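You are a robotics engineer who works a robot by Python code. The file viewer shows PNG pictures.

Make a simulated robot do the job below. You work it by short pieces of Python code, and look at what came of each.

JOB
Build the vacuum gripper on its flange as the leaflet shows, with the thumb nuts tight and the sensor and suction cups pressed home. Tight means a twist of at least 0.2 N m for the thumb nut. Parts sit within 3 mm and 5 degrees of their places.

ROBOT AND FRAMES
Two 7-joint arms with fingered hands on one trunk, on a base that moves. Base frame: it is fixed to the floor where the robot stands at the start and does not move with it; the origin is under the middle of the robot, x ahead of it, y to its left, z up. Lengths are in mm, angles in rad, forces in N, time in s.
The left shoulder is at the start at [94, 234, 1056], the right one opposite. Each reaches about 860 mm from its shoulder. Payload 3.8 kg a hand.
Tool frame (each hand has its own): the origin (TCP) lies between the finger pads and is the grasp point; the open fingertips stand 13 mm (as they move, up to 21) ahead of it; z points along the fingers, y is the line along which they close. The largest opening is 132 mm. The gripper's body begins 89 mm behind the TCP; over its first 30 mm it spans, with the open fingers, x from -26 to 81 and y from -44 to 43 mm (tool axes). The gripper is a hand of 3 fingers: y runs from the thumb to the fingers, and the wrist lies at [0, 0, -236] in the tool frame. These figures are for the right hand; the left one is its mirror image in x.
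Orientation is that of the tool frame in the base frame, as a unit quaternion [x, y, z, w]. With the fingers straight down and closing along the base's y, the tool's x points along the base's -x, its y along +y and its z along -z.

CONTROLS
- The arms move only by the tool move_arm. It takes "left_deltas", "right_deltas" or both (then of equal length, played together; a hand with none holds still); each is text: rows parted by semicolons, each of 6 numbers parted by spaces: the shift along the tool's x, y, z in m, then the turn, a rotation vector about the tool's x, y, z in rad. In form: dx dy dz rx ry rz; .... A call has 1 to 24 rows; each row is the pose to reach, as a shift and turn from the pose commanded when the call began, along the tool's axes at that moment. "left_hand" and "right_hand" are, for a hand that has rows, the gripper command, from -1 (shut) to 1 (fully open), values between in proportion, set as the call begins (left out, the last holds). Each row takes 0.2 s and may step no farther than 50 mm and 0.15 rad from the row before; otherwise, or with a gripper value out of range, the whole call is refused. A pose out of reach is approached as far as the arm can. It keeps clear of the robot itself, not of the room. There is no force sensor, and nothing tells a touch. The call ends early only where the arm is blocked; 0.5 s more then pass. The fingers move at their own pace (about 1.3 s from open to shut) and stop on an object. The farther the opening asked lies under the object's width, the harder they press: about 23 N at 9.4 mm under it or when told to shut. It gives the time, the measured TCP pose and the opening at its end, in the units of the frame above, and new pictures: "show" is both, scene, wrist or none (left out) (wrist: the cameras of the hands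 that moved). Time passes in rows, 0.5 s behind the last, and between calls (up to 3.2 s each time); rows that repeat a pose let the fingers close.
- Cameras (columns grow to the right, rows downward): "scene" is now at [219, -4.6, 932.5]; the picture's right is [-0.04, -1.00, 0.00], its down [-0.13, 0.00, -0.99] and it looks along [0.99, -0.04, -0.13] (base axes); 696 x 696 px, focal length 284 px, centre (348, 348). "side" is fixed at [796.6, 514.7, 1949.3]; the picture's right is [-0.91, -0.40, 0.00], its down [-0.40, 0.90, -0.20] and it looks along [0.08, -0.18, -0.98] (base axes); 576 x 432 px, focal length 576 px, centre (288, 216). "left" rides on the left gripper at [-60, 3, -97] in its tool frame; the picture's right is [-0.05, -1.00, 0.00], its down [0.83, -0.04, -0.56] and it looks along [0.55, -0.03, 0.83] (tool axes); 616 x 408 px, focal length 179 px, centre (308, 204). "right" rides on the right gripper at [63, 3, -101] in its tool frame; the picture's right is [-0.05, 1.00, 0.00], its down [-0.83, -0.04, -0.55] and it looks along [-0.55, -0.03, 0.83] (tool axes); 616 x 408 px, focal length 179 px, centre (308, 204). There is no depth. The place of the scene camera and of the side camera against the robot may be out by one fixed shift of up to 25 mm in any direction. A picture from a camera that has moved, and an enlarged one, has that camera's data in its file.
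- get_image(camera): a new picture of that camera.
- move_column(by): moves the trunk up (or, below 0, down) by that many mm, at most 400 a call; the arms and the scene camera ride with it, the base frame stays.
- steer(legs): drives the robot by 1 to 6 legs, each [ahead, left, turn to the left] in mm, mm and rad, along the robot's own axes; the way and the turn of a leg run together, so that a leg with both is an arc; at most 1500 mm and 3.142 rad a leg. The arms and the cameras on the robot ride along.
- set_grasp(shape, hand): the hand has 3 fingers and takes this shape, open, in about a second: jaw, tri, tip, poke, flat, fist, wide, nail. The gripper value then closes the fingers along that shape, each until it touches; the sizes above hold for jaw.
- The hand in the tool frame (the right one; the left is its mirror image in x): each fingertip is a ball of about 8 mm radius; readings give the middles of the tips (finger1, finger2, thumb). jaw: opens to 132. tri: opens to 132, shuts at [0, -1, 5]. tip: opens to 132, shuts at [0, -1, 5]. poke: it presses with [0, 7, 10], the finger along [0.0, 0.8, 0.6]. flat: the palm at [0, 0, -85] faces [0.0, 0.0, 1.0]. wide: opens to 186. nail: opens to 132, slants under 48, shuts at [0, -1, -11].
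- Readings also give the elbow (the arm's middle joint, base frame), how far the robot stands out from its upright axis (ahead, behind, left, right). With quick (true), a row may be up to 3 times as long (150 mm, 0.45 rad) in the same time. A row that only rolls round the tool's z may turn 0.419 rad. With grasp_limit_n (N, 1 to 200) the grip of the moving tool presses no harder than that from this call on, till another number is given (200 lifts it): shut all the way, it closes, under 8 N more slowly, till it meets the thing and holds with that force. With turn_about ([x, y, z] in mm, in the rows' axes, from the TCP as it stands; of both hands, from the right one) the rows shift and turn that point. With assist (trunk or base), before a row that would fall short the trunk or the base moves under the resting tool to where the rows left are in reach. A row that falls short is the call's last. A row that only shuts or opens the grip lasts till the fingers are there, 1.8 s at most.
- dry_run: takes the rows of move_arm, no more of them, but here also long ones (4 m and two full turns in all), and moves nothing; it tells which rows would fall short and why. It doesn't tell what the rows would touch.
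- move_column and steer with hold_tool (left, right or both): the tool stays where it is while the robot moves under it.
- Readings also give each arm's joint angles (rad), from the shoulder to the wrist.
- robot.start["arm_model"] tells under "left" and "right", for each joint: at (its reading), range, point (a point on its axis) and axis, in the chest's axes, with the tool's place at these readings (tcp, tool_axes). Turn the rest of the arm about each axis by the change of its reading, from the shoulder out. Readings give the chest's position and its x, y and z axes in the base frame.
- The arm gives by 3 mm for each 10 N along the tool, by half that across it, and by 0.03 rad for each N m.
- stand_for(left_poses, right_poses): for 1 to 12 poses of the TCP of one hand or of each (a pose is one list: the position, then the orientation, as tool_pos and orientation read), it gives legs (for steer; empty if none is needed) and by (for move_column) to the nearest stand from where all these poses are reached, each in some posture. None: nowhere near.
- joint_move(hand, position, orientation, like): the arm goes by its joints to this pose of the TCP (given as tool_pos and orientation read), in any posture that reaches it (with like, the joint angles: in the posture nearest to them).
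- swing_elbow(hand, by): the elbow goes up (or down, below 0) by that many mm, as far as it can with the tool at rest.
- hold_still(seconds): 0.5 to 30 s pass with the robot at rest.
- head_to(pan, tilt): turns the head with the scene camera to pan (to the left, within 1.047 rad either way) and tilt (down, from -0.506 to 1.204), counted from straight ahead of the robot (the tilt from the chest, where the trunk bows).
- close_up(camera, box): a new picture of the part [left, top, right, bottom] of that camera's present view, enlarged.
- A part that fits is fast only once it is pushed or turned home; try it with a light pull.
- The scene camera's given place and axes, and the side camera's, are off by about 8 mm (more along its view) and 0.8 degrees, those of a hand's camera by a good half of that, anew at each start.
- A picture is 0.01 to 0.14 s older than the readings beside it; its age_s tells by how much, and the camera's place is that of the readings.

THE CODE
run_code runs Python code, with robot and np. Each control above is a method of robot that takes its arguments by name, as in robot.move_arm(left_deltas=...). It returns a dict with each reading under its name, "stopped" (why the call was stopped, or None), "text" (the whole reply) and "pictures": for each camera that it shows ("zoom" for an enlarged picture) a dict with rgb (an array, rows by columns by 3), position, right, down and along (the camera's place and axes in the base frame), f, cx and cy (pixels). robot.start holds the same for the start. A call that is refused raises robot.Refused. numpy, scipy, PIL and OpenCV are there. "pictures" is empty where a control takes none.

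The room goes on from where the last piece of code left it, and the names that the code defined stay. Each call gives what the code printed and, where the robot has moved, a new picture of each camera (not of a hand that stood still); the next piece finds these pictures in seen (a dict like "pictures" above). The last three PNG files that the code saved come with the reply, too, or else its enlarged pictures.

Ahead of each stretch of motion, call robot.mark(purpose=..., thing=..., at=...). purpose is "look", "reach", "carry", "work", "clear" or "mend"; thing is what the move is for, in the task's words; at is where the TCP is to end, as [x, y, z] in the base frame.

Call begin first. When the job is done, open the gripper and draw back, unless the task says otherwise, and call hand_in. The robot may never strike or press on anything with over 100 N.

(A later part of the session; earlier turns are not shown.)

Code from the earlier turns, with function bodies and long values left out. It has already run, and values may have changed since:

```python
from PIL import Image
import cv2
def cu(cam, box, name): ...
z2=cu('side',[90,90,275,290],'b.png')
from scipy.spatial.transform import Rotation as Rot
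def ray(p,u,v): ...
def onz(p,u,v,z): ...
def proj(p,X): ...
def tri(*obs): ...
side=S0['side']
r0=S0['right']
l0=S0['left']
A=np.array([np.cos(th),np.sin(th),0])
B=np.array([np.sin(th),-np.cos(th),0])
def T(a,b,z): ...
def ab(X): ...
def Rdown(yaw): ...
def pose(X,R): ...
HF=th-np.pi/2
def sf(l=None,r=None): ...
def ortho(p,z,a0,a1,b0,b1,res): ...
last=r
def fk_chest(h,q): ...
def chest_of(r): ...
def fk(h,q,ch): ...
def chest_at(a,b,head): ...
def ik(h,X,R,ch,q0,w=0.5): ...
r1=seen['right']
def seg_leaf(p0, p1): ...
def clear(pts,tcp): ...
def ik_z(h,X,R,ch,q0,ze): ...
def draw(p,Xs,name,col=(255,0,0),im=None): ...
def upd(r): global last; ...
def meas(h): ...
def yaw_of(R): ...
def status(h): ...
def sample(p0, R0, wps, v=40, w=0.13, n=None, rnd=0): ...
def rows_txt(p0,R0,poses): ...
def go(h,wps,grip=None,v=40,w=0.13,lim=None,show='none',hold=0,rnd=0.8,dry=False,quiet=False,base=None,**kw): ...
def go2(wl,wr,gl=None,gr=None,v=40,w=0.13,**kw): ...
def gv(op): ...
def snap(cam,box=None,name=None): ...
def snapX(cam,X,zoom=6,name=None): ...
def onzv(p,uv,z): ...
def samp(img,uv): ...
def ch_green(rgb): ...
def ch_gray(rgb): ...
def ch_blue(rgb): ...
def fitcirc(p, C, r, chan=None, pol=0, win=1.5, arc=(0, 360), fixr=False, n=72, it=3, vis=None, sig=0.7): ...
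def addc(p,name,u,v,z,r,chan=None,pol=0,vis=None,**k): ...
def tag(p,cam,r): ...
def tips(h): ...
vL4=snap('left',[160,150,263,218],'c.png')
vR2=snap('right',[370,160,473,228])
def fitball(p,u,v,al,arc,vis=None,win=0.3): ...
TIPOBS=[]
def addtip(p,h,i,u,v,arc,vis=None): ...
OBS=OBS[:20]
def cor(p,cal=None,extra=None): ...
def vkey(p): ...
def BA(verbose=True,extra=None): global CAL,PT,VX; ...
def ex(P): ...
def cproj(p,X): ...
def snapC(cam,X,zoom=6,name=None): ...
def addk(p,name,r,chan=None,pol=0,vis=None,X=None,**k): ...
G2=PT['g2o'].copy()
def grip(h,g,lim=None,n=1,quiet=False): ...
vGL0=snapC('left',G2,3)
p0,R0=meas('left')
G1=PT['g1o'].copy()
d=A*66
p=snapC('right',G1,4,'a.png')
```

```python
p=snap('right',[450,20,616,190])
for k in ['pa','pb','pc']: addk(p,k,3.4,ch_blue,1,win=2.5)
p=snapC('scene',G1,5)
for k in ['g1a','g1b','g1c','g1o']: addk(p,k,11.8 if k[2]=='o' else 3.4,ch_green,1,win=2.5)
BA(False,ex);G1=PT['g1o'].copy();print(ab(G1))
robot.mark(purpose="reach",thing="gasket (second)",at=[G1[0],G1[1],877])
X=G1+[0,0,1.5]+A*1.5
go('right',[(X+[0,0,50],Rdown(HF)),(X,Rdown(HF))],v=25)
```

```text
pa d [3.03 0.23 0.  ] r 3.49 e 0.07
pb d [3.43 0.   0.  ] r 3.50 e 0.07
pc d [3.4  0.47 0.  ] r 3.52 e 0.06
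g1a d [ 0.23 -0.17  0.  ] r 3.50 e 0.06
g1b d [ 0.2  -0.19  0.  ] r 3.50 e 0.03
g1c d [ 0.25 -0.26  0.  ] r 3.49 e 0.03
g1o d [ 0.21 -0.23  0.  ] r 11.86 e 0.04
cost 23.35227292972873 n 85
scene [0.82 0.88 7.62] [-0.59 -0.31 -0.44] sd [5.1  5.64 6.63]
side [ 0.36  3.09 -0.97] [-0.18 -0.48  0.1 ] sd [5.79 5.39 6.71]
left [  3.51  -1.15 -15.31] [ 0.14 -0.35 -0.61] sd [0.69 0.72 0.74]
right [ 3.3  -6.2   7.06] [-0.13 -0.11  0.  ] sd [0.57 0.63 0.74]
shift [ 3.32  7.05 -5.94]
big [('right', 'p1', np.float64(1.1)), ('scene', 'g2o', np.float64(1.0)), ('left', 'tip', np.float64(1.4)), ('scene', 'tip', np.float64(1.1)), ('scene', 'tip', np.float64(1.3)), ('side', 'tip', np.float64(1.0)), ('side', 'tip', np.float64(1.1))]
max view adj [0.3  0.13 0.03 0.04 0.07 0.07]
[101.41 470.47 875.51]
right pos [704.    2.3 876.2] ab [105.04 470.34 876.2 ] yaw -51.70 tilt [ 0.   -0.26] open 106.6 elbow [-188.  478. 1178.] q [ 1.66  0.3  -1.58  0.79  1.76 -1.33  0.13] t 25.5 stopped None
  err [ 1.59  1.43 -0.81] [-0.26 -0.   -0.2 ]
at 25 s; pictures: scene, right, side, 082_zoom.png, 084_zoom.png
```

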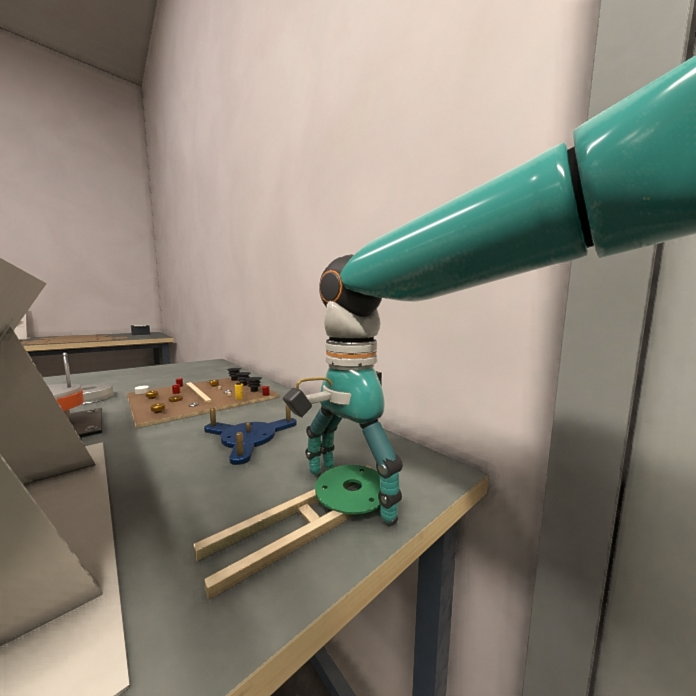

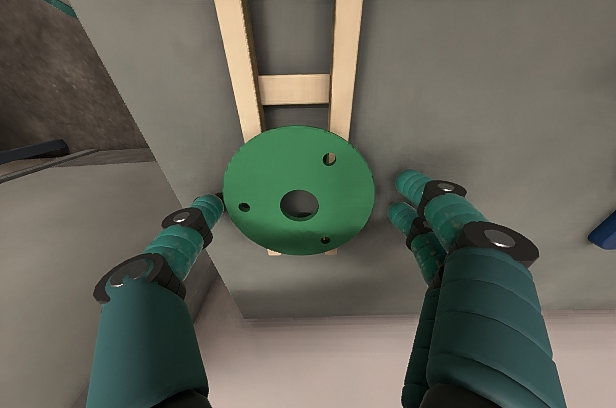

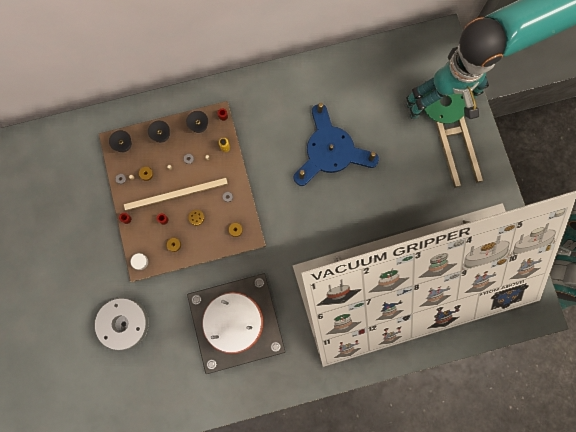

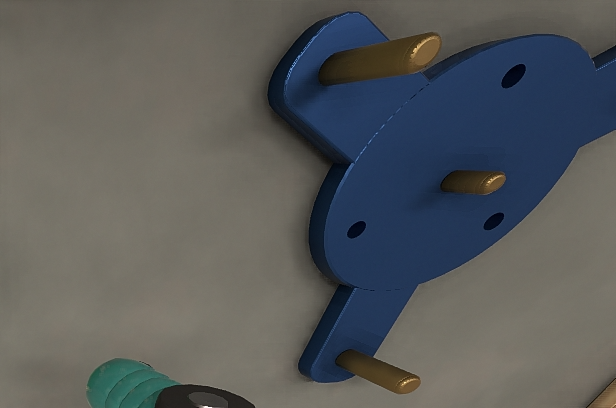

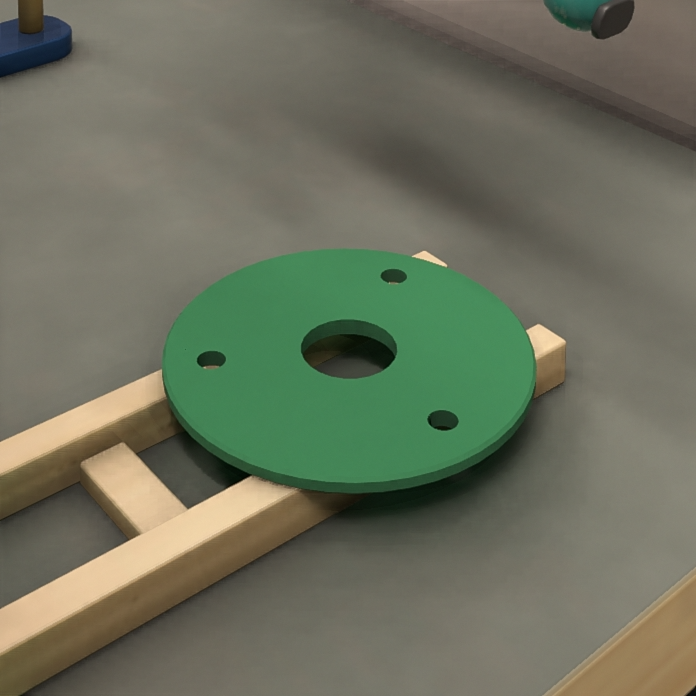

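```python
r=robot.get_image(camera='right');print(r.keys(),r['text'],r['pictures']['right']['position'])
p_,R_=meas('right');print(p_+R_.apply([63,3,-101]))
r=robot.dry_run(right_deltas="0 0 0 0 0 0");print(r['text'],r.keys())
grip('right',-1,10)
vGR0=snapC('right',G1,2.5,'a.png')
```

```text
dict_keys(['stopped', 'text', 'taken', 'pictures']) taken [667.8  52.8 975.7]
[667.3   54.05 976.97]
every row is in reach
right fingertips at the last pose, as now bent (base frame): [[745.0, 49.0, 871.0], [760.0, 30.0, 871.0], [654.0, -38.0, 872.0]] dict_keys(['stopped', 'text', 'every row is in reach', 'right fingertips at the last pose, as now bent (base frame)', 'pictures'])
right pos [704.3   2.  876.5] ab [105.09 470.76 876.5 ] yaw -51.70 tilt [ 0.05 -0.15] open 84.5 elbow [-188.  478. 1178.] q [ 1.67  0.3  -1.58  0.79  1.76 -1.33  0.13] t 27.0 stopped None
  tips [[11.2, 48.8, 4.8], [-12.9, 48.5, 4.4], [-0.2, -53.5, 4.2]]
at 27 s; pictures: scene, right, side, a.png
```

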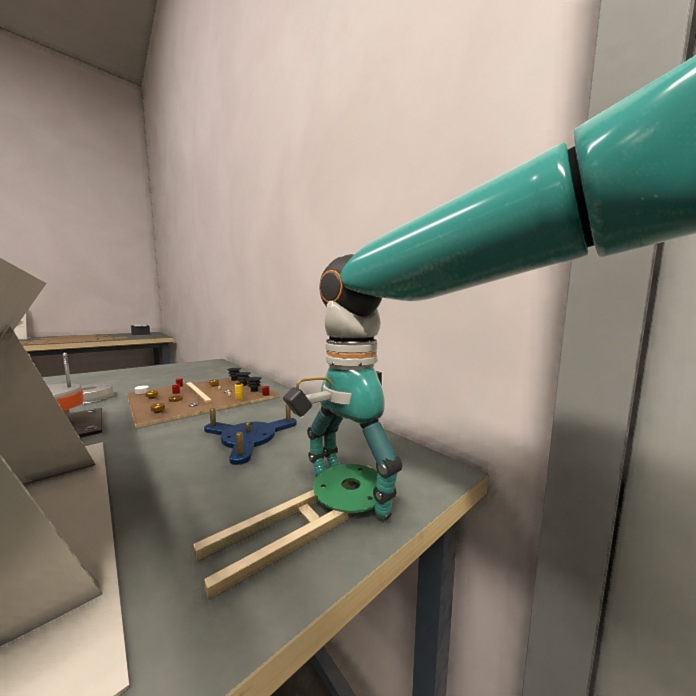

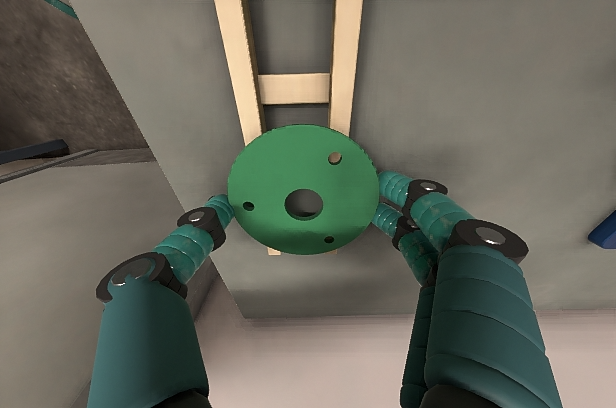

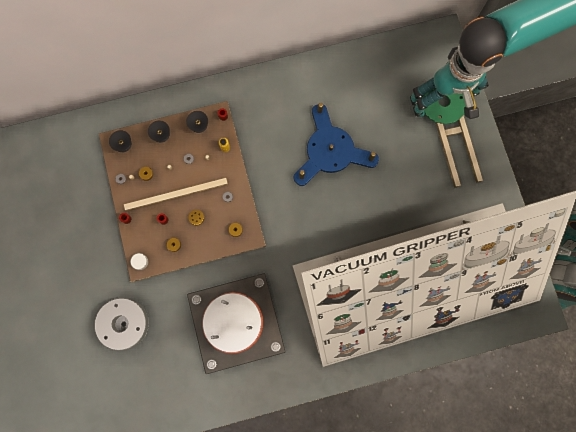

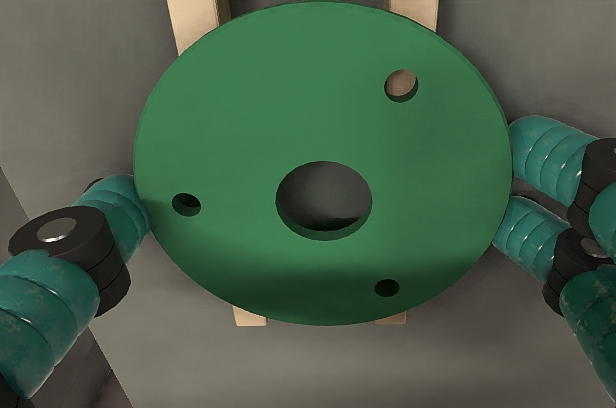

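```python
seenk=set()
for p in [o[0] for o in OBS]+[vGL0,vGR0,tag(r0,'right',robot.start),tag(l0,'left',robot.start)]:
    if p['cam'] in('left','right') and vkey(p) not in seenk:
        seenk.add(vkey(p));t,R=p['L' if p['cam']=='left' else 'R']
        print(p['cam'],R.inv().apply(p['position']-t),np.round(R.inv().apply(p['along']),4).tolist(),np.round(R.inv().apply(p['right']),4).tolist())
vT=snap('side',[80,260,300,385])
vT1=snap('side',[185,285,281,357],'a.png');vT3=snap('side',[72,288,168,360],'b.png')
print(ab(onz(cor(vT1),290,220,915)))
vS=snap('scene',[20,340,136,456],'c.png')
```

```text
left [-59.91   2.61 -97.35] [0.553, -0.0296, 0.8326] [-0.0515, -0.9987, -0.0012]
right [  62.01    1.06 -100.08] [-0.5553, -0.0296, 0.8311] [-0.0517, 0.9987, 0.001]
left [-59.53   1.82 -95.91] [0.5544, -0.0279, 0.8318] [-0.0502, -0.9988, -0.0002]
right [ 60.33   2.76 -99.37] [-0.5545, -0.0281, 0.8317] [-0.0537, 0.9986, -0.002]
left [-61.23   1.57 -97.9 ] [0.5564, -0.0288, 0.8305] [-0.051, -0.9987, -0.0004]
right [ 61.8    2.8  -99.67] [-0.5561, -0.0279, 0.8306] [-0.0524, 0.9987, -0.0017]
right [  63.      2.27 -100.1 ] [-0.5535, -0.0289, 0.8322] [-0.0514, 0.9987, 0.0005]
left [-61.2    1.98 -96.58] [0.5563, -0.029, 0.8304] [-0.0505, -0.9987, -0.0011]
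[601.83 160.54 915.  ]
at 27 s; pictures: a.png, b.png, c.png
```

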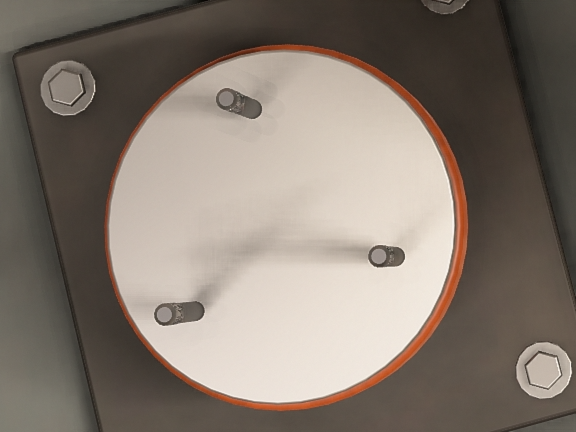

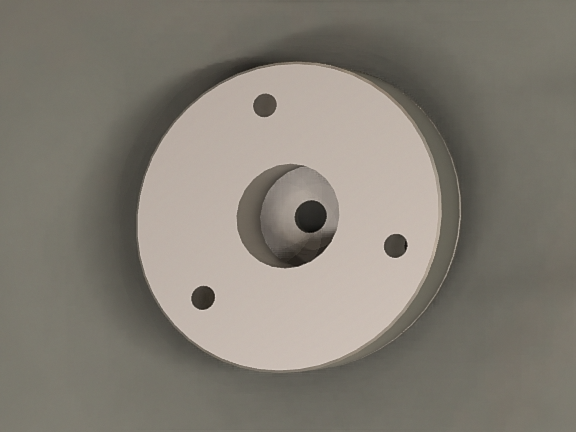

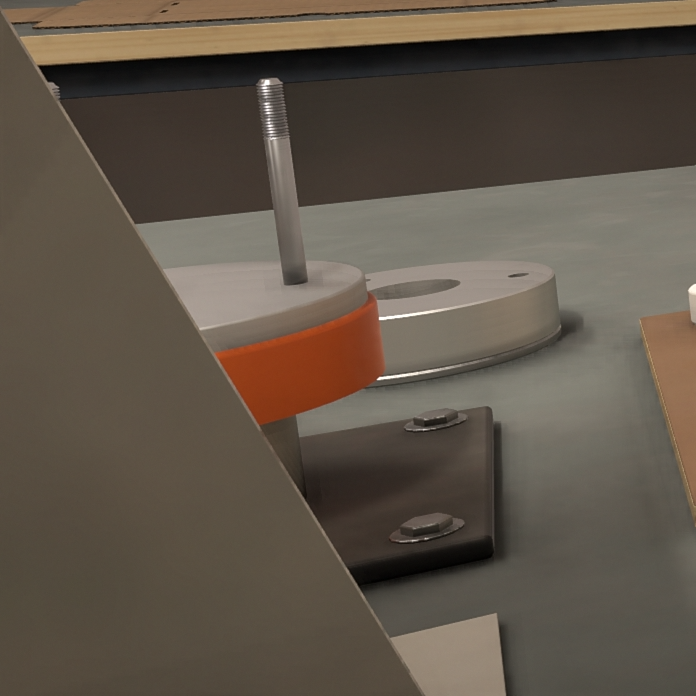

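```python
OFF={'left':np.array([-60.3,2.6,-96.9]),'right':np.array([62.6,2.6,-100.6])}
def _M(al,ri):
    al=np.array(al)/np.linalg.norm(al);ri=np.array(ri)-al*(al@ri);ri/=np.linalg.norm(ri);return np.array([ri,np.cross(al,ri),al]).T
MC={'left':_M([0.5550,-0.0288,0.8313],[-0.0508,-0.9987,-0.0007]),'right':_M([-0.5549,-0.0286,0.8314],[-0.0523,0.9987,-0.0005])}
def tool_of(p):
    p=p.get('raw',p);h=p['cam'];M=_M(p['along'],p['right']);R=Rot.from_matrix(M@MC[h].T)
    return np.array(p['position'])-R.apply(OFF[h]),R
def meas_read(h): return np.array(last[h+'_tool_pos'],float),Rot.from_quat(last[h+'_orientation'])
def meas(h):
    p=dict(robot.get_image(camera=h)['pictures'][h]);p['cam']=h;return tool_of(p)
def snap(cam,box=None,name=None):
    r=robot.close_up(camera=cam,box=[int(round(x)) for x in box]) if box is not None else robot.get_image(camera=cam)
    p=dict(r['pictures']['zoom' if box is not None else cam]);p['cam']=cam
    if name: Image.fromarray(p['rgb']).save(name)
    return p
tl=np.array([[-12.1,61.8,4.9],[12.1,61.8,4.9],[0,-63.2,4.0]]);tr=np.array([[12,60.4,4.9],[-12,60.4,4.9],[0,-60.9,4.0]])
tL,RL=tool_of(vL4);tR,RR=tool_of(vR2)
XL_=tL+RL.apply(tl);XR_=tR+RR.apply(tr)
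new=[XL_[0],XL_[1],XL_[2],XR_[2],XR_[0],XR_[1],XL_[0],XL_[1],XL_[2],XL_[0],XL_[1]]
TIPOBS=[(o[0],o[1],o[2],X) for o,X in zip(TIPOBS,new)]
BA(False,ex);print(ab(PT['g1o']))
for k,(u,v) in {'s0':(226,98),'s1':(378.5,256),'s2':(163,314)}.items():
    print(k,ab(onz(cor(vT1),u,v,975)))
print(tri((cor(vT1),226,98),(cor(vS),270,80)),tri((cor(vT1),251,109),(cor(vS),295,281)))
print(tri((cor(vT3),264.5,105),(cor(vS),518,274)))
S=np.array([ab(onz(cor(vT1),u,v,975)) for u,v in [(226,98),(378.5,256),(163,314)]]);c=S.mean(0);print(c,[np.degrees(np.arctan2(*(s-c)[1::-1])) for s in S],np.linalg.norm(S-c,axis=1))
S=np.array([ab(onz(cor(vT3),u,v,884)) for u,v in [(264.5,105),(395.5,245.5),(203,297.5)]]);c=S.mean(0);print(c,[np.degrees(np.arctan2(*(s-c)[1::-1])) for s in S],np.linalg.norm(S-c,axis=1))
```

```text
cost 20.056450360589952 n 85
scene [0.95 0.79 5.26] [-0.63 -0.15 -0.45] sd [5.1  5.64 6.57]
side [-0.78  3.03 -0.6 ] [-0.13 -0.34  0.26] sd [5.77 5.38 6.7 ]
left [  3.83  -0.41 -15.29] [ 0.13 -0.38 -0.45] sd [0.68 0.73 0.75]
right [ 1.84 -6.03  7.34] [ 0.05 -0.07  0.15] sd [0.57 0.63 0.73]
shift [ 4.44  8.17 -5.66]
big [('left', 'p3', np.float64(0.9)), ('right', 'p1', np.float64(1.1)), ('scene', 'g2o', np.float64(1.0)), ('left', 'tip', np.float64(1.2)), ('scene', 'tip', np.float64(1.2))]
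max view adj [0.3  0.14 0.04 0.04 0.07 0.06]
[100.61 469.91 875.7 ]
s0 [605.96 195.88 975.  ]
s1 [575.51 143.23 975.  ]
s2 [636.49 143.26 975.  ]
(array([ 922.03,  528.4 , 1002.67]), [0.6, 0.6]) (array([922.19, 528.77, 938.17]), [0.3, 0.3])
(array([1111.03,  613.19,  887.73]), [0.5, 0.5])
[605.99 160.79 975.  ] [np.float64(90.049101188498), np.float64(-150.04671249795703), np.float64(-29.878654888500964)] [35.09 35.17 35.18]
[804.74 211.4  884.  ] [np.float64(89.7484870687757), np.float64(-150.13810342174318), np.float64(-30.194127421615626)] [34.21 34.21 34.15]
at 27 s; pictures: none, as the robot has not moved
```

```python
vB=tag(z2,'side',last)
items={'cup1':(155,111,895),'cup2':(238,90,895),'cup3':(321,69,895),'sp1':(374,50,884),'sensor':(376,112,900),'w1':(154,192,869),'n1':(208,180,880),'w2':(301,148,869),'w3':(385,230,869),
'sp2':(162,275,884),'sp3':(243,277,884),'brass':(317,274,874),'n2':(268,334,880),'n3':(402,301,880),'filter':(193,370,878),'peg1':(178,188,877),'peg2':(260,167,877),'peg3':(342,146,877),'bar1':(165,253,874),'bar2':(383,196,874)}
IT={}
for k,(u,v,z) in items.items():
    IT[k]=onz(cor(vB),u,v,z);print(k,ab(IT[k]).round(1))
print('leaf',ab(tri((cor(tag(side,'side',last)),302,271),(cor(tag(r1,'right',last)),579,313))[0]),ab(onz(cor(tag(side,'side',last)),323,366,864)),ab(onz(cor(tag(side,'side',last)),160,431,860)),ab(onz(cor(tag(side,'side',last)),568,330,860)))
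base=np.array([130.3,21.6,0]);pL,RLn=meas('left')
for ah,lf in [(260,131),(275,175),(300,100),(330,100),(300,200),(360,40)]:
    X=base+[ah,lf,990]
    poses=[(X+[0,0,200],Rdown(0)),(X,Rdown(0))]+[(X,Rdown(y)) for y in np.radians([-45,-90,-135,-170,-90,0,45,90,135,170])]
    r=robot.dry_run(left_deltas=rows_txt(pL,RLn,poses));print(ah,lf,r['text'][:420],'\n')
```

```text
cup1 [730.8 545.9 895. ]
cup2 [655.7 545.9 895. ]
cup3 [580.1 545.9 895. ]
sp1 [530.6 555.6 884. ]
sensor [542.1 492.6 900. ]
w1 [752.5 482.4 869. ]
n1 [701.5 477.1 880. ]
w2 [616.3 488.2 869. ]
w3 [561.2 395.2 869. ]
sp2 [757.4 402.4 884. ]
sp3 [689.6 382.5 884. ]
brass [628.  370.8 874. ]
n2 [680.2 328.9 880. ]
n3 [561.4 327.1 880. ]
filter [749.9 315.4 878. ]
peg1 [729.3 477.8 877. ]
peg2 [654.7 477.8 877. ]
peg3 [579.7 477.8 877. ]
bar1 [753.2 423.8 874. ]
bar2 [555.4 424.5 874. ]
leaf [ 471.26  195.72 1125.5 ] [468.55  44.62 864.  ] [780.13  10.48 860.  ] [ 15.93  -9.28 860.  ]
260 131 left hand would fall short: row 11, 12 (row 11: joint 4, 6, 7 at its end (1 is at the shoulder); short by 1.0 mm and 0.681 rad; another posture of the arm reaches the last pose; with assist the robot looks for a place from which the rows are in reach)
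left fingertips at the last pose, as now bent (base frame): [[370.0, 107.0, 985.0], [393.0, 102.0, 985.0], [399.0, 205.0, 986.0]] 

275 175 left hand would fall short: row 11, 12 (row 11: joint 4, 7 at its end (1 is at the shoulder); short by 0.0 mm and 0.908 rad; another posture of the arm reaches the last pose; with assist the robot looks for a place from which the rows are in reach)
left fingertips at the last pose, as now bent (base frame): [[385.0, 151.0, 985.0], [408.0, 146.0, 985.0], [415.0, 249.0, 986.0]] 

300 100 left hand would fall short: row 11, 12 (row 11: joint 7 at its end (1 is at the shoulder); short by 1.0 mm and 0.768 rad; another posture of the arm reaches the last pose; with assist the robot looks for a place from which the rows are in reach)
left fingertips at the last pose, as now bent (base frame): [[410.0, 75.0, 985.0], [433.0, 71.0, 985.0], [439.0, 174.0, 986.0]] 

330 100 left hand would fall short: row 11, 12 (row 11: joint 7 at its end (1 is at the shoulder); short by 0.0 mm and 0.89 rad; another posture of the arm reaches the last pose; with assist the robot looks for a place from which the rows are in reach)
left fingertips at the last pose, as now bent (base frame): [[440.0, 75.0, 985.0], [463.0, 71.0, 985.0], [469.0, 174.0, 986.0]] 

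300 200 left hand would fall short: row 6, 11, 12 (row 6: joint 6, 7 at its end (1 is at the shoulder); short by 2.0 mm and 0.07 rad; another posture of the arm reaches the last pose; with assist the robot looks for a place from which the rows are in reach)
left fingertips at the last pose, as now bent (base frame): [[410.0, 175.0, 985.0], [433.0, 171.0, 985.0], [440.0, 274.0, 986.0]] 

360 40 left hand would fall short: row 11, 12 (row 11: joint 7 at its end (1 is at the shoulder); short by 1.0 mm and 0.908 rad; another posture of the arm reaches the last pose; with assist the robot looks for a place from which the rows are in reach)
left fingertips at the last pose, as now bent (base frame): [[470.0, 15.0, 985.0], [493.0, 11.0, 985.0], [499.0, 114.0, 986.0]]
at 27 s; pictures: scene, side
```

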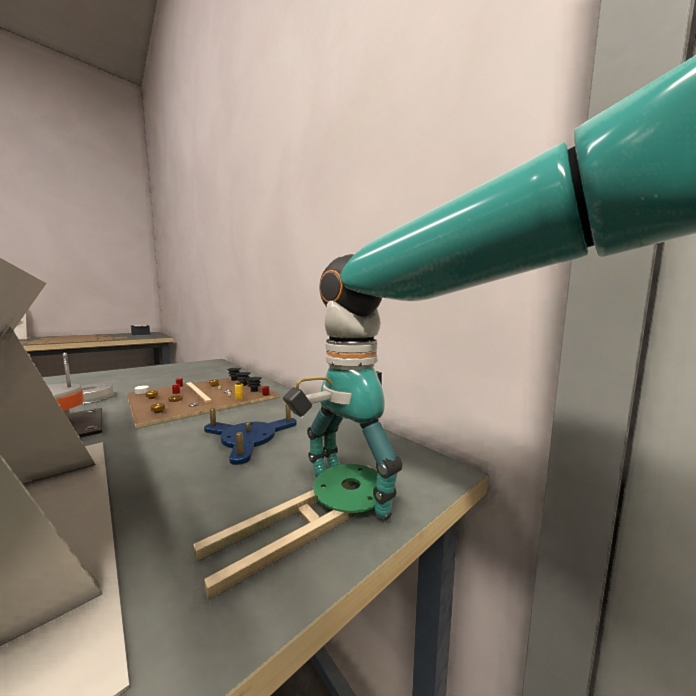

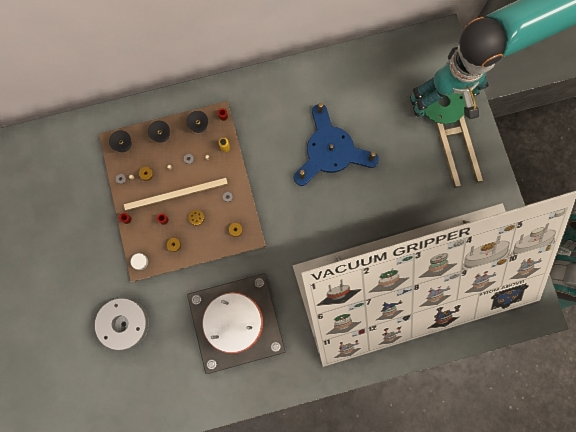

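```python
def stand_ab(res):
    x,y,hd=last['robot x, y, heading']
    for l in res['legs'] or []:
        c,s=np.cos(hd),np.sin(hd);x+=c*l[0]-s*l[1];y+=s*l[0]+c*l[1];hd+=l[2]
    return ab([x,y,0])[:2].round(),round(np.degrees(hd)),res['by']
for a in [600,700,800]:
  for b in [540,590,630,670]:
    res=robot.stand_for(left_poses=[pose(T(a,b,880),Rdown(HF)),pose(T(604,161,1040),Rdown(HF))])
    print(a,b,stand_ab(res) if res.get('legs') is not None and not isinstance(res.get('legs'),str) else res['text'])
```

```text
600 540 (array([ 382., -197.]), -90, -100.0)
600 590 (array([ 382., -197.]), -90, -100.0)
600 630 legs: None
by: None
600 670 legs: None
by: None
700 540 (array([ 605., -115.]), -90, 0.0)
700 590 (array([ 605., -115.]), -90, 0.0)
700 630 (array([ 605., -115.]), -90, 0.0)
700 670 legs: None
by: None
800 540 (array([ 605., -115.]), -90, 0.0)
800 590 (array([ 605., -115.]), -90, 0.0)
800 630 (array([ 605., -115.]), -90, 0.0)
800 670 legs: None
by: None
at 27 s; pictures: scene, side
```

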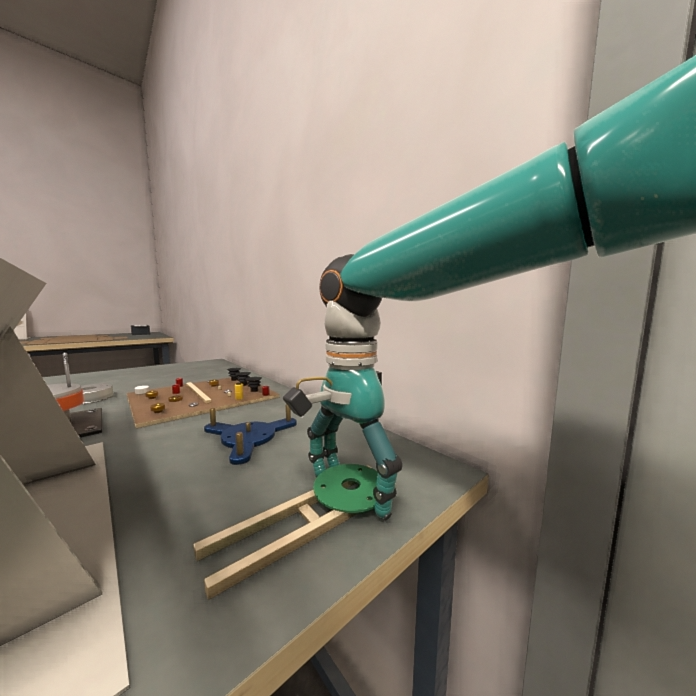

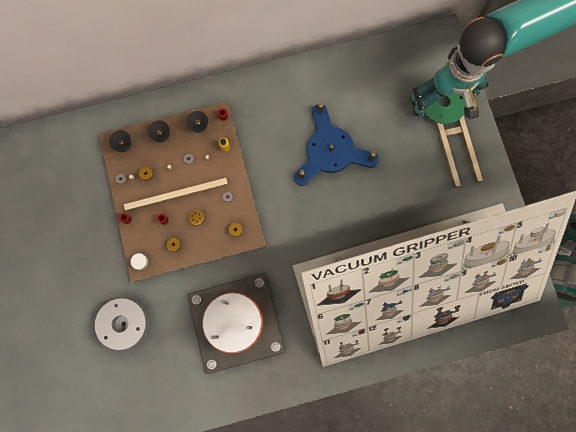

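```python
def base_pose(): return np.array(last['robot x, y, heading'],float)
def leg_to(cur,a,b,hd):
    X=T(a,b,0);c,s=np.cos(cur[2]),np.sin(cur[2]);d=X[:2]-cur[:2];d=np.array([c*d[0]+s*d[1],-s*d[0]+c*d[1]]);t=np.radians(hd)-cur[2]
    if abs(t)>1e-4:
        V=np.array([[np.sin(t),-(1-np.cos(t))],[1-np.cos(t),np.sin(t)]])/t;d=np.linalg.solve(V,d)
    return [float(d[0]),float(d[1]),float(t)],np.array([X[0],X[1],np.radians(hd)])
def drive(pts):
    cur=base_pose();legs=[]
    for a,b,hd in pts:
        l,cur=leg_to(cur,a,b,hd);legs.append(l)
    r=upd(robot.steer(legs=legs));bp=base_pose();print('base',ab([bp[0],bp[1],0])[:2],np.degrees(bp[2]),r['stopped'],last['clock']);return r
robot.mark(purpose="carry",thing="gaskets to the flange",at=list(T(604,161,1200)))
p0,R0=meas('right')
go('right',[(p0+[0,0,70],R0),(np.array([590,-125,1200]),R0)])
drive([(-380,-330,-25)])
```

```text
right pos [ 588.99 -126.09 1201.82] ab [ -64.89  499.22 1201.82] yaw -51.64 tilt [0.05 0.01] open 82.5 elbow [-350.  562. 1363.] q [ 2.11  1.   -1.39  1.48  2.05 -1.78  0.31] t 29.7 stopped None
  err [-1.01 -1.09  1.82] [0.19 0.1  0.06]
base [-377.51 -314.47] -24.522593631599232 None 32.7
at 33 s; pictures: scene, right, left, side
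```

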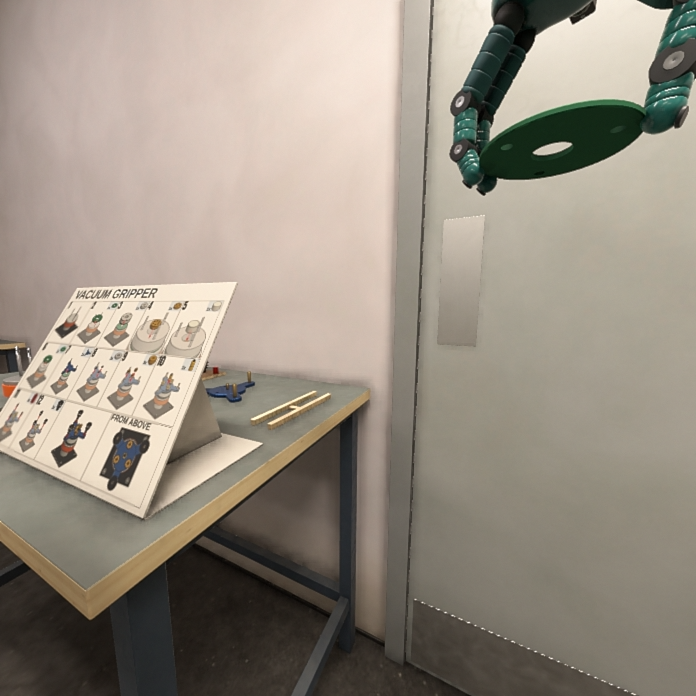

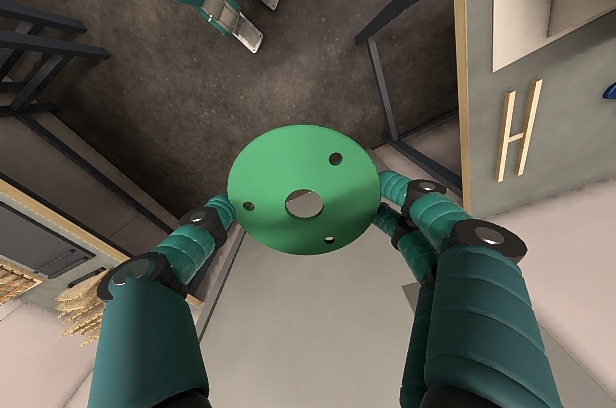

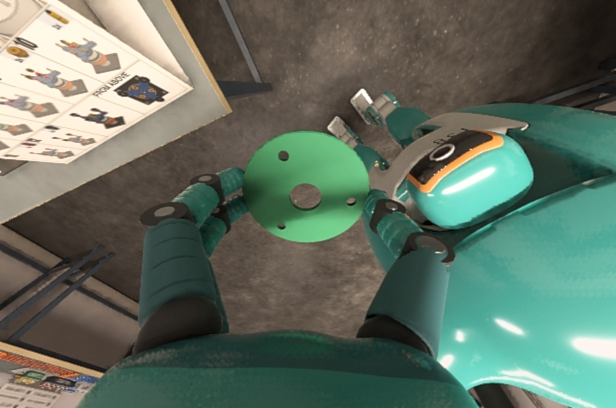

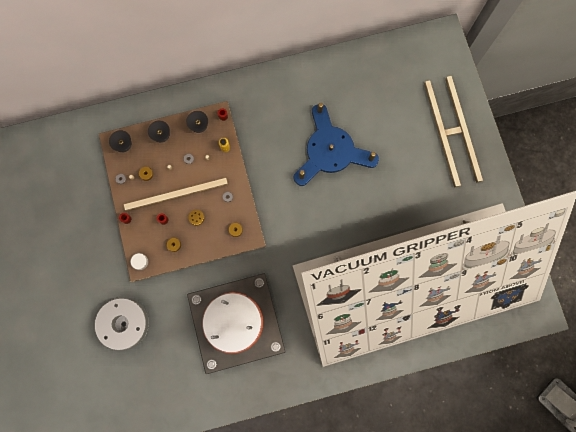

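```python
snap('scene',[125,295,225,395],'a.png');snap('scene',[45,395,165,495],'b.png')
ims=[ortho(cor(snap(c)),0,-1500,2500,-2500,1000,6) for c in ['left','scene']]
for im in ims:
    for g in range(-1500,2501,500):
        cv2.line(im,(int((2500-g)/6),0),(int((2500-g)/6),700),(255,255,0) if g==0 else (120,120,0),1)
    for g in range(-2500,1001,500):
        cv2.line(im,(0,int((1000-g)/6)),(700,int((1000-g)/6)),(255,255,0) if g==0 else (120,120,0),1)
Image.fromarray(np.hstack(ims)).save('c.png')
```

```text
at 33 s; pictures: a.png, b.png, c.png
```

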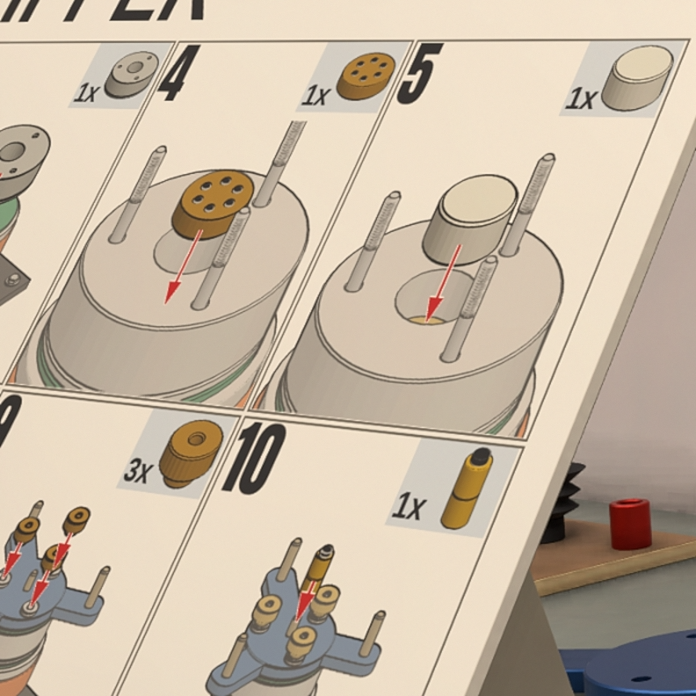

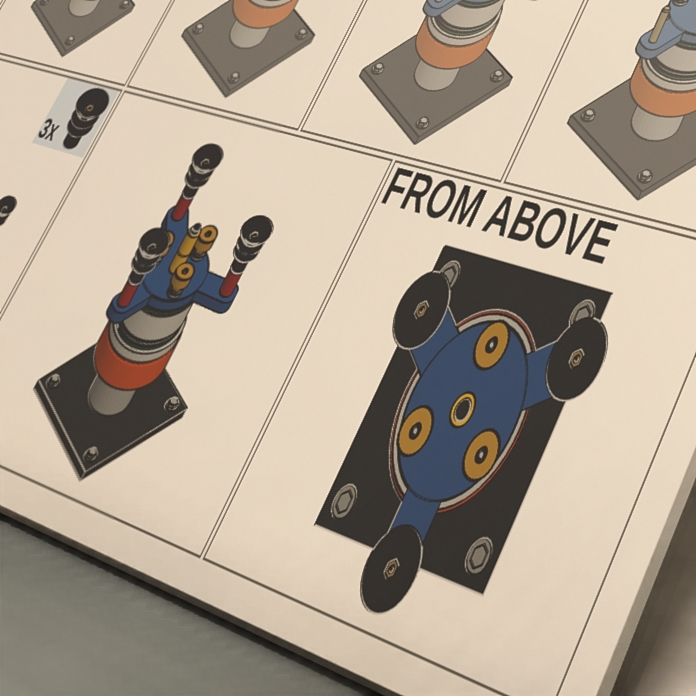

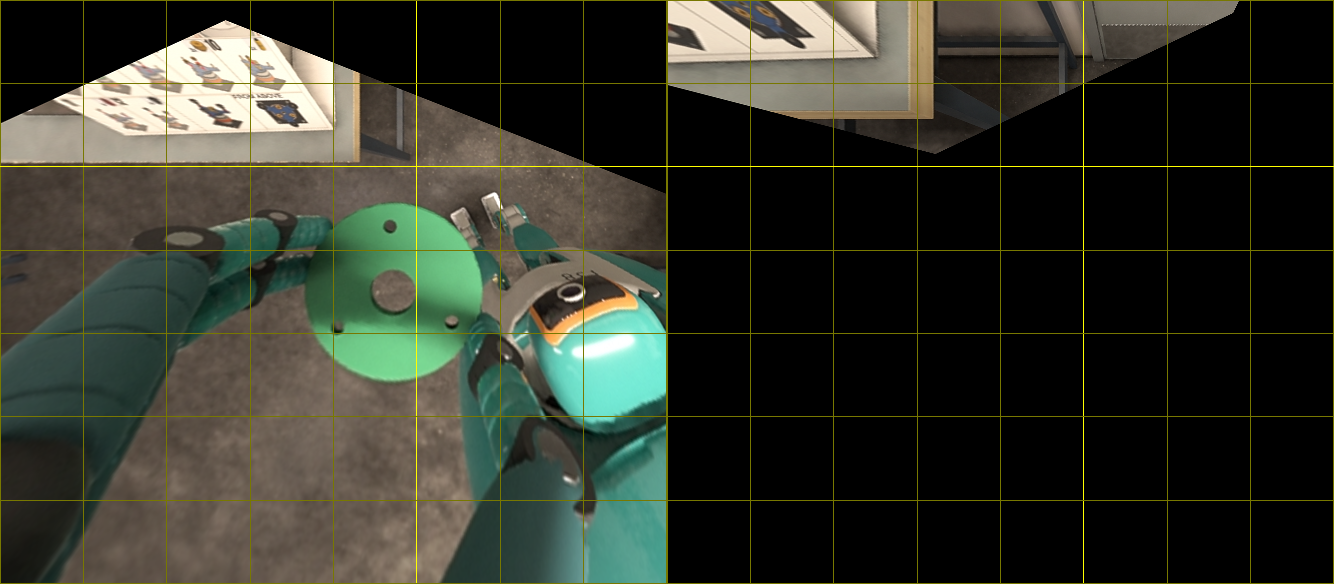

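```python
drive([(730,-205,-90)]);status('left');status('right')
```

```text
base [ 744.56 -173.01] -92.76186703168028 None 43.3
left pos [ 889.04  590.64 1192.97] ab [ 616.11  125.09 1192.97] yaw -144.36 tilt [ 0.21 -0.01] open 82.7 elbow [ 903.  199. 1462.] q [ 2.67  1.09 -1.91  2.01 -0.7   1.38 -1.3 ] t 43.3 stopped None
right pos [ 637.11  454.42 1200.73] ab [ 334.14   74.87 1200.73] yaw -144.29 tilt [-0.08  0.08] open 82.1 elbow [ 285. -211. 1363.] q [ 2.1   1.   -1.39  1.48  2.05 -1.78  0.31] t 43.3 stopped None
at 43 s; pictures: scene, right, left, side
```

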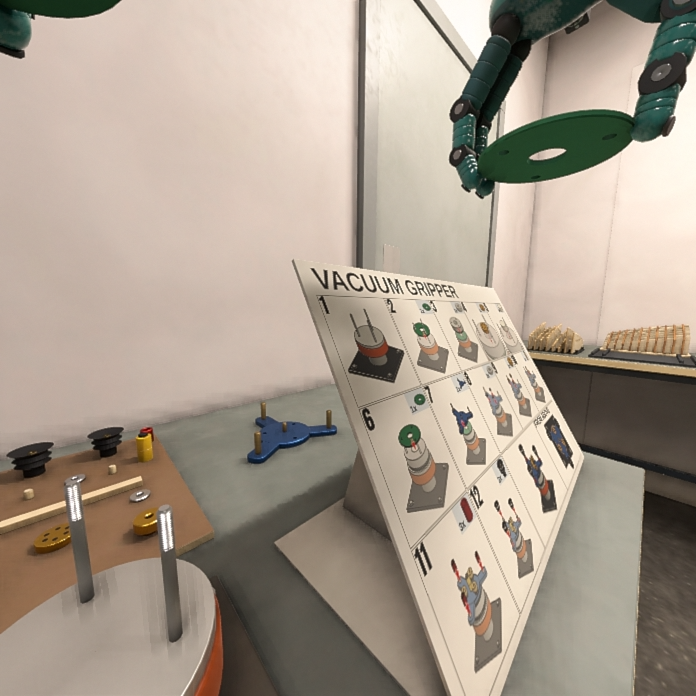

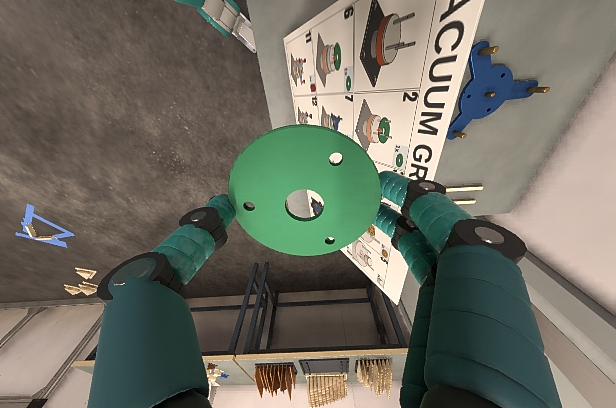

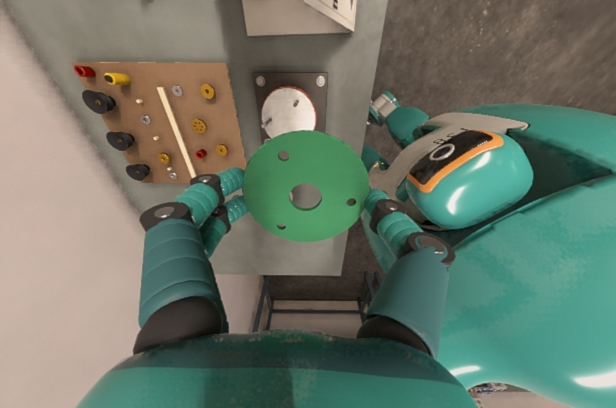

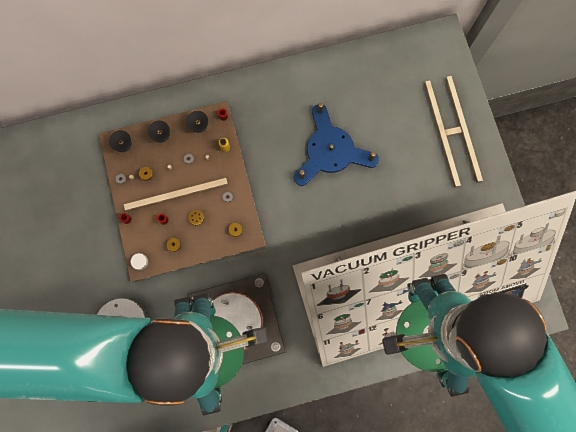

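```python
p=snap('scene');print(ab(p['position']))
robot.mark(purpose="look",thing="flange studs",at=list(meas('left')[0]))
r=upd(robot.head_to(pan=0.3,tilt=0.131))
p=snap('scene');print(ab(p['position']),p['along'])
FC=T(605,161,1004)
SP=[FC+34*(A*np.cos(t)+B*np.sin(t)) for t in np.radians([90,210,330])]
vs=[snapC('scene',X,6) for X in SP]
Image.fromarray(np.hstack([draw(cor(v),[X],'a.png') for v,X in zip(vs,SP)])).save('a.png')
vl=snapC('left',FC,6);draw(cor(vl),SP,'b.png')
```

```text
[ 583.34   -1.49 1097.  ]
[ 618.72   22.31 1097.  ] [ 0.24 -0.96 -0.13]
at 45 s; pictures: scene, side, b.png
```

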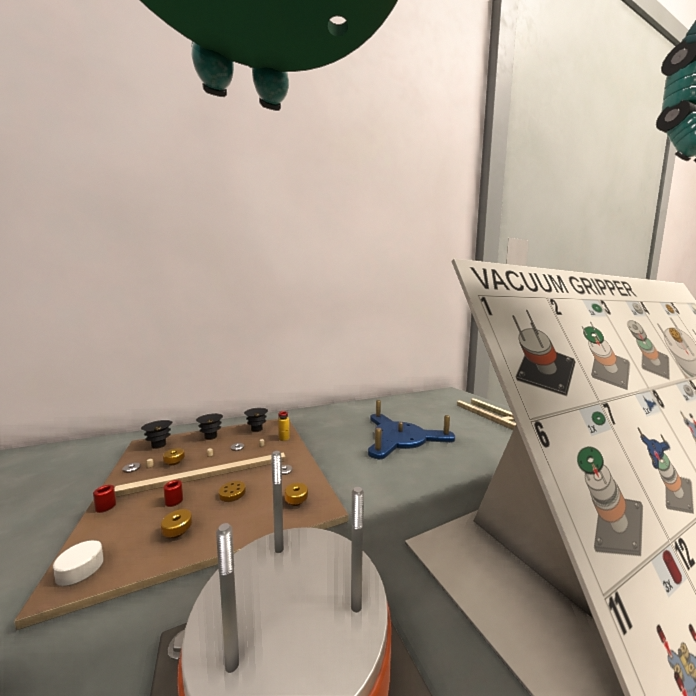

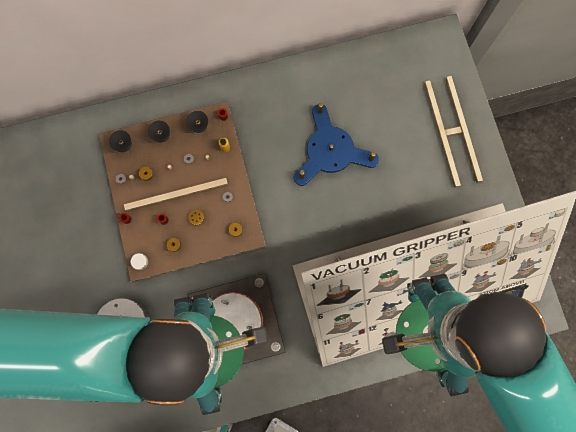

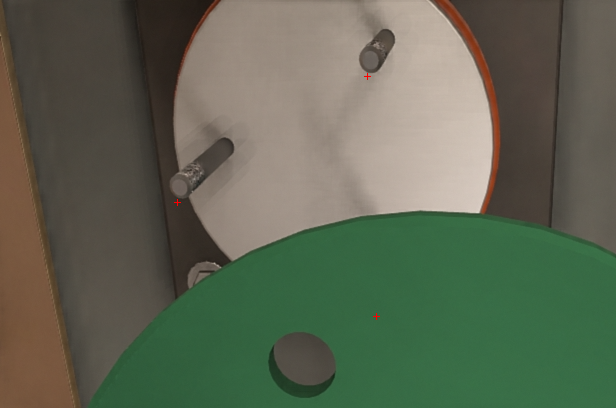

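View /workdir/runs/start0/a.png

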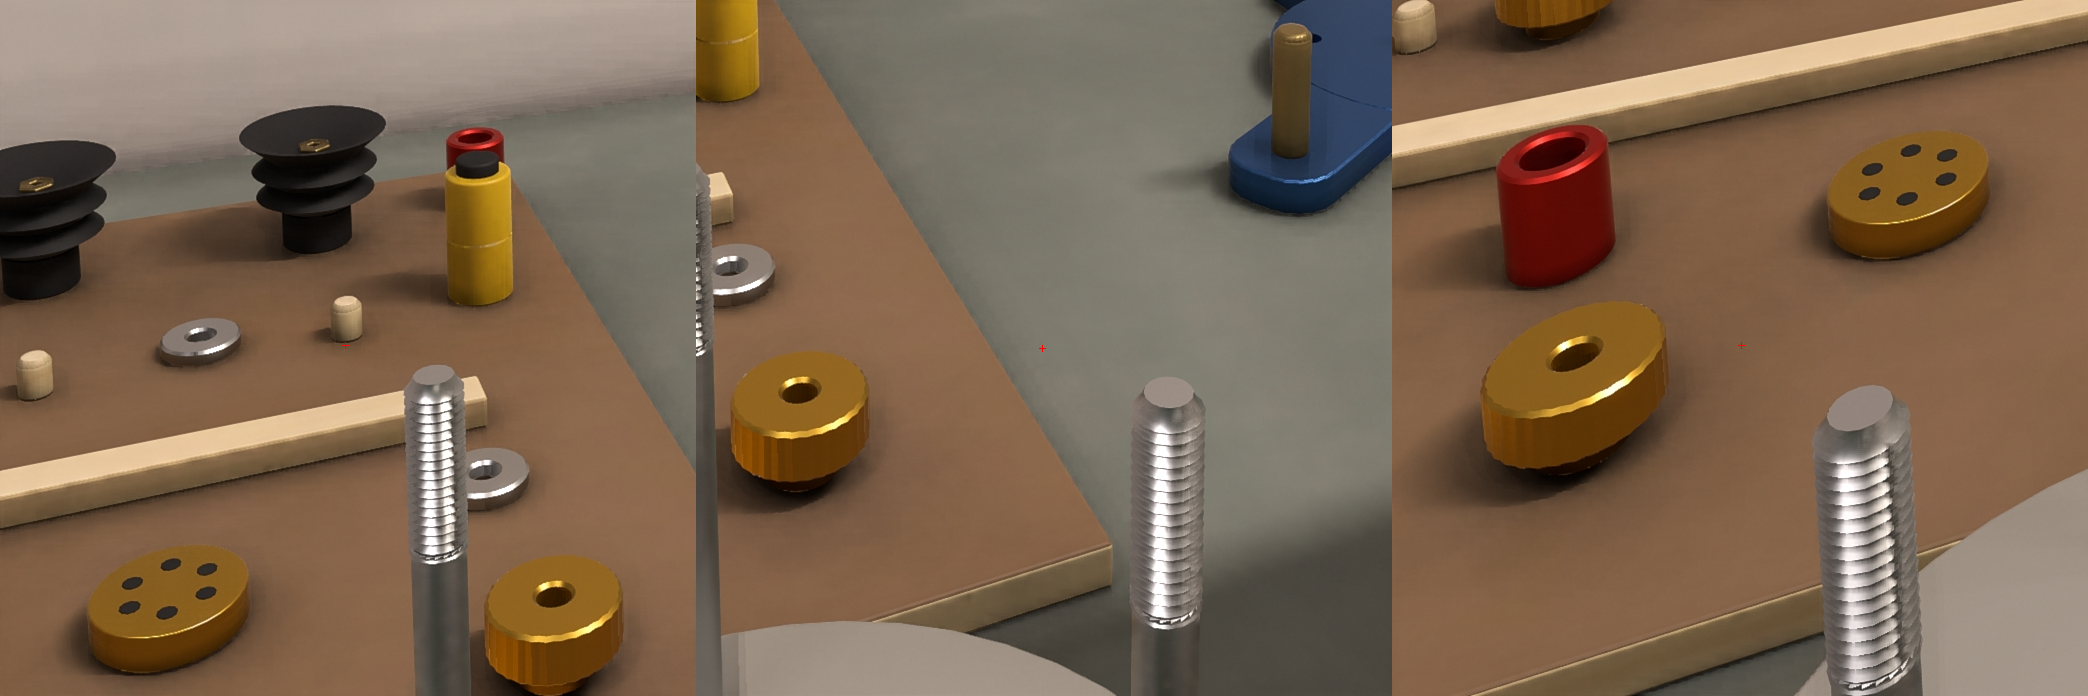

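```python
bT=[snap('side',b) for b in ([95,115,191,187],[160,100,256,172],[110,195,206,275],[170,180,266,252])]
Image.fromarray(np.vstack([np.hstack([x['rgb'] for x in bT[:2]]),np.hstack([x['rgb'] for x in bT[2:]])])).save('a.png')
bL=[snap('left',b) for b in ([65,55,168,123],[135,70,238,138],[95,120,198,188],[150,115,253,183])]
Image.fromarray(np.vstack([np.hstack([x['rgb'] for x in bL[:2]]),np.hstack([x['rgb'] for x in bL[2:]])])).save('b.png')
bS=[snap('scene',b) for b in ([85,405,201,521],[30,480,146,596],[350,380,466,496])]
Image.fromarray(np.hstack([x['rgb'] for x in bS])).save('c.png')
```

```text
at 45 s; pictures: a.png, b.png
```

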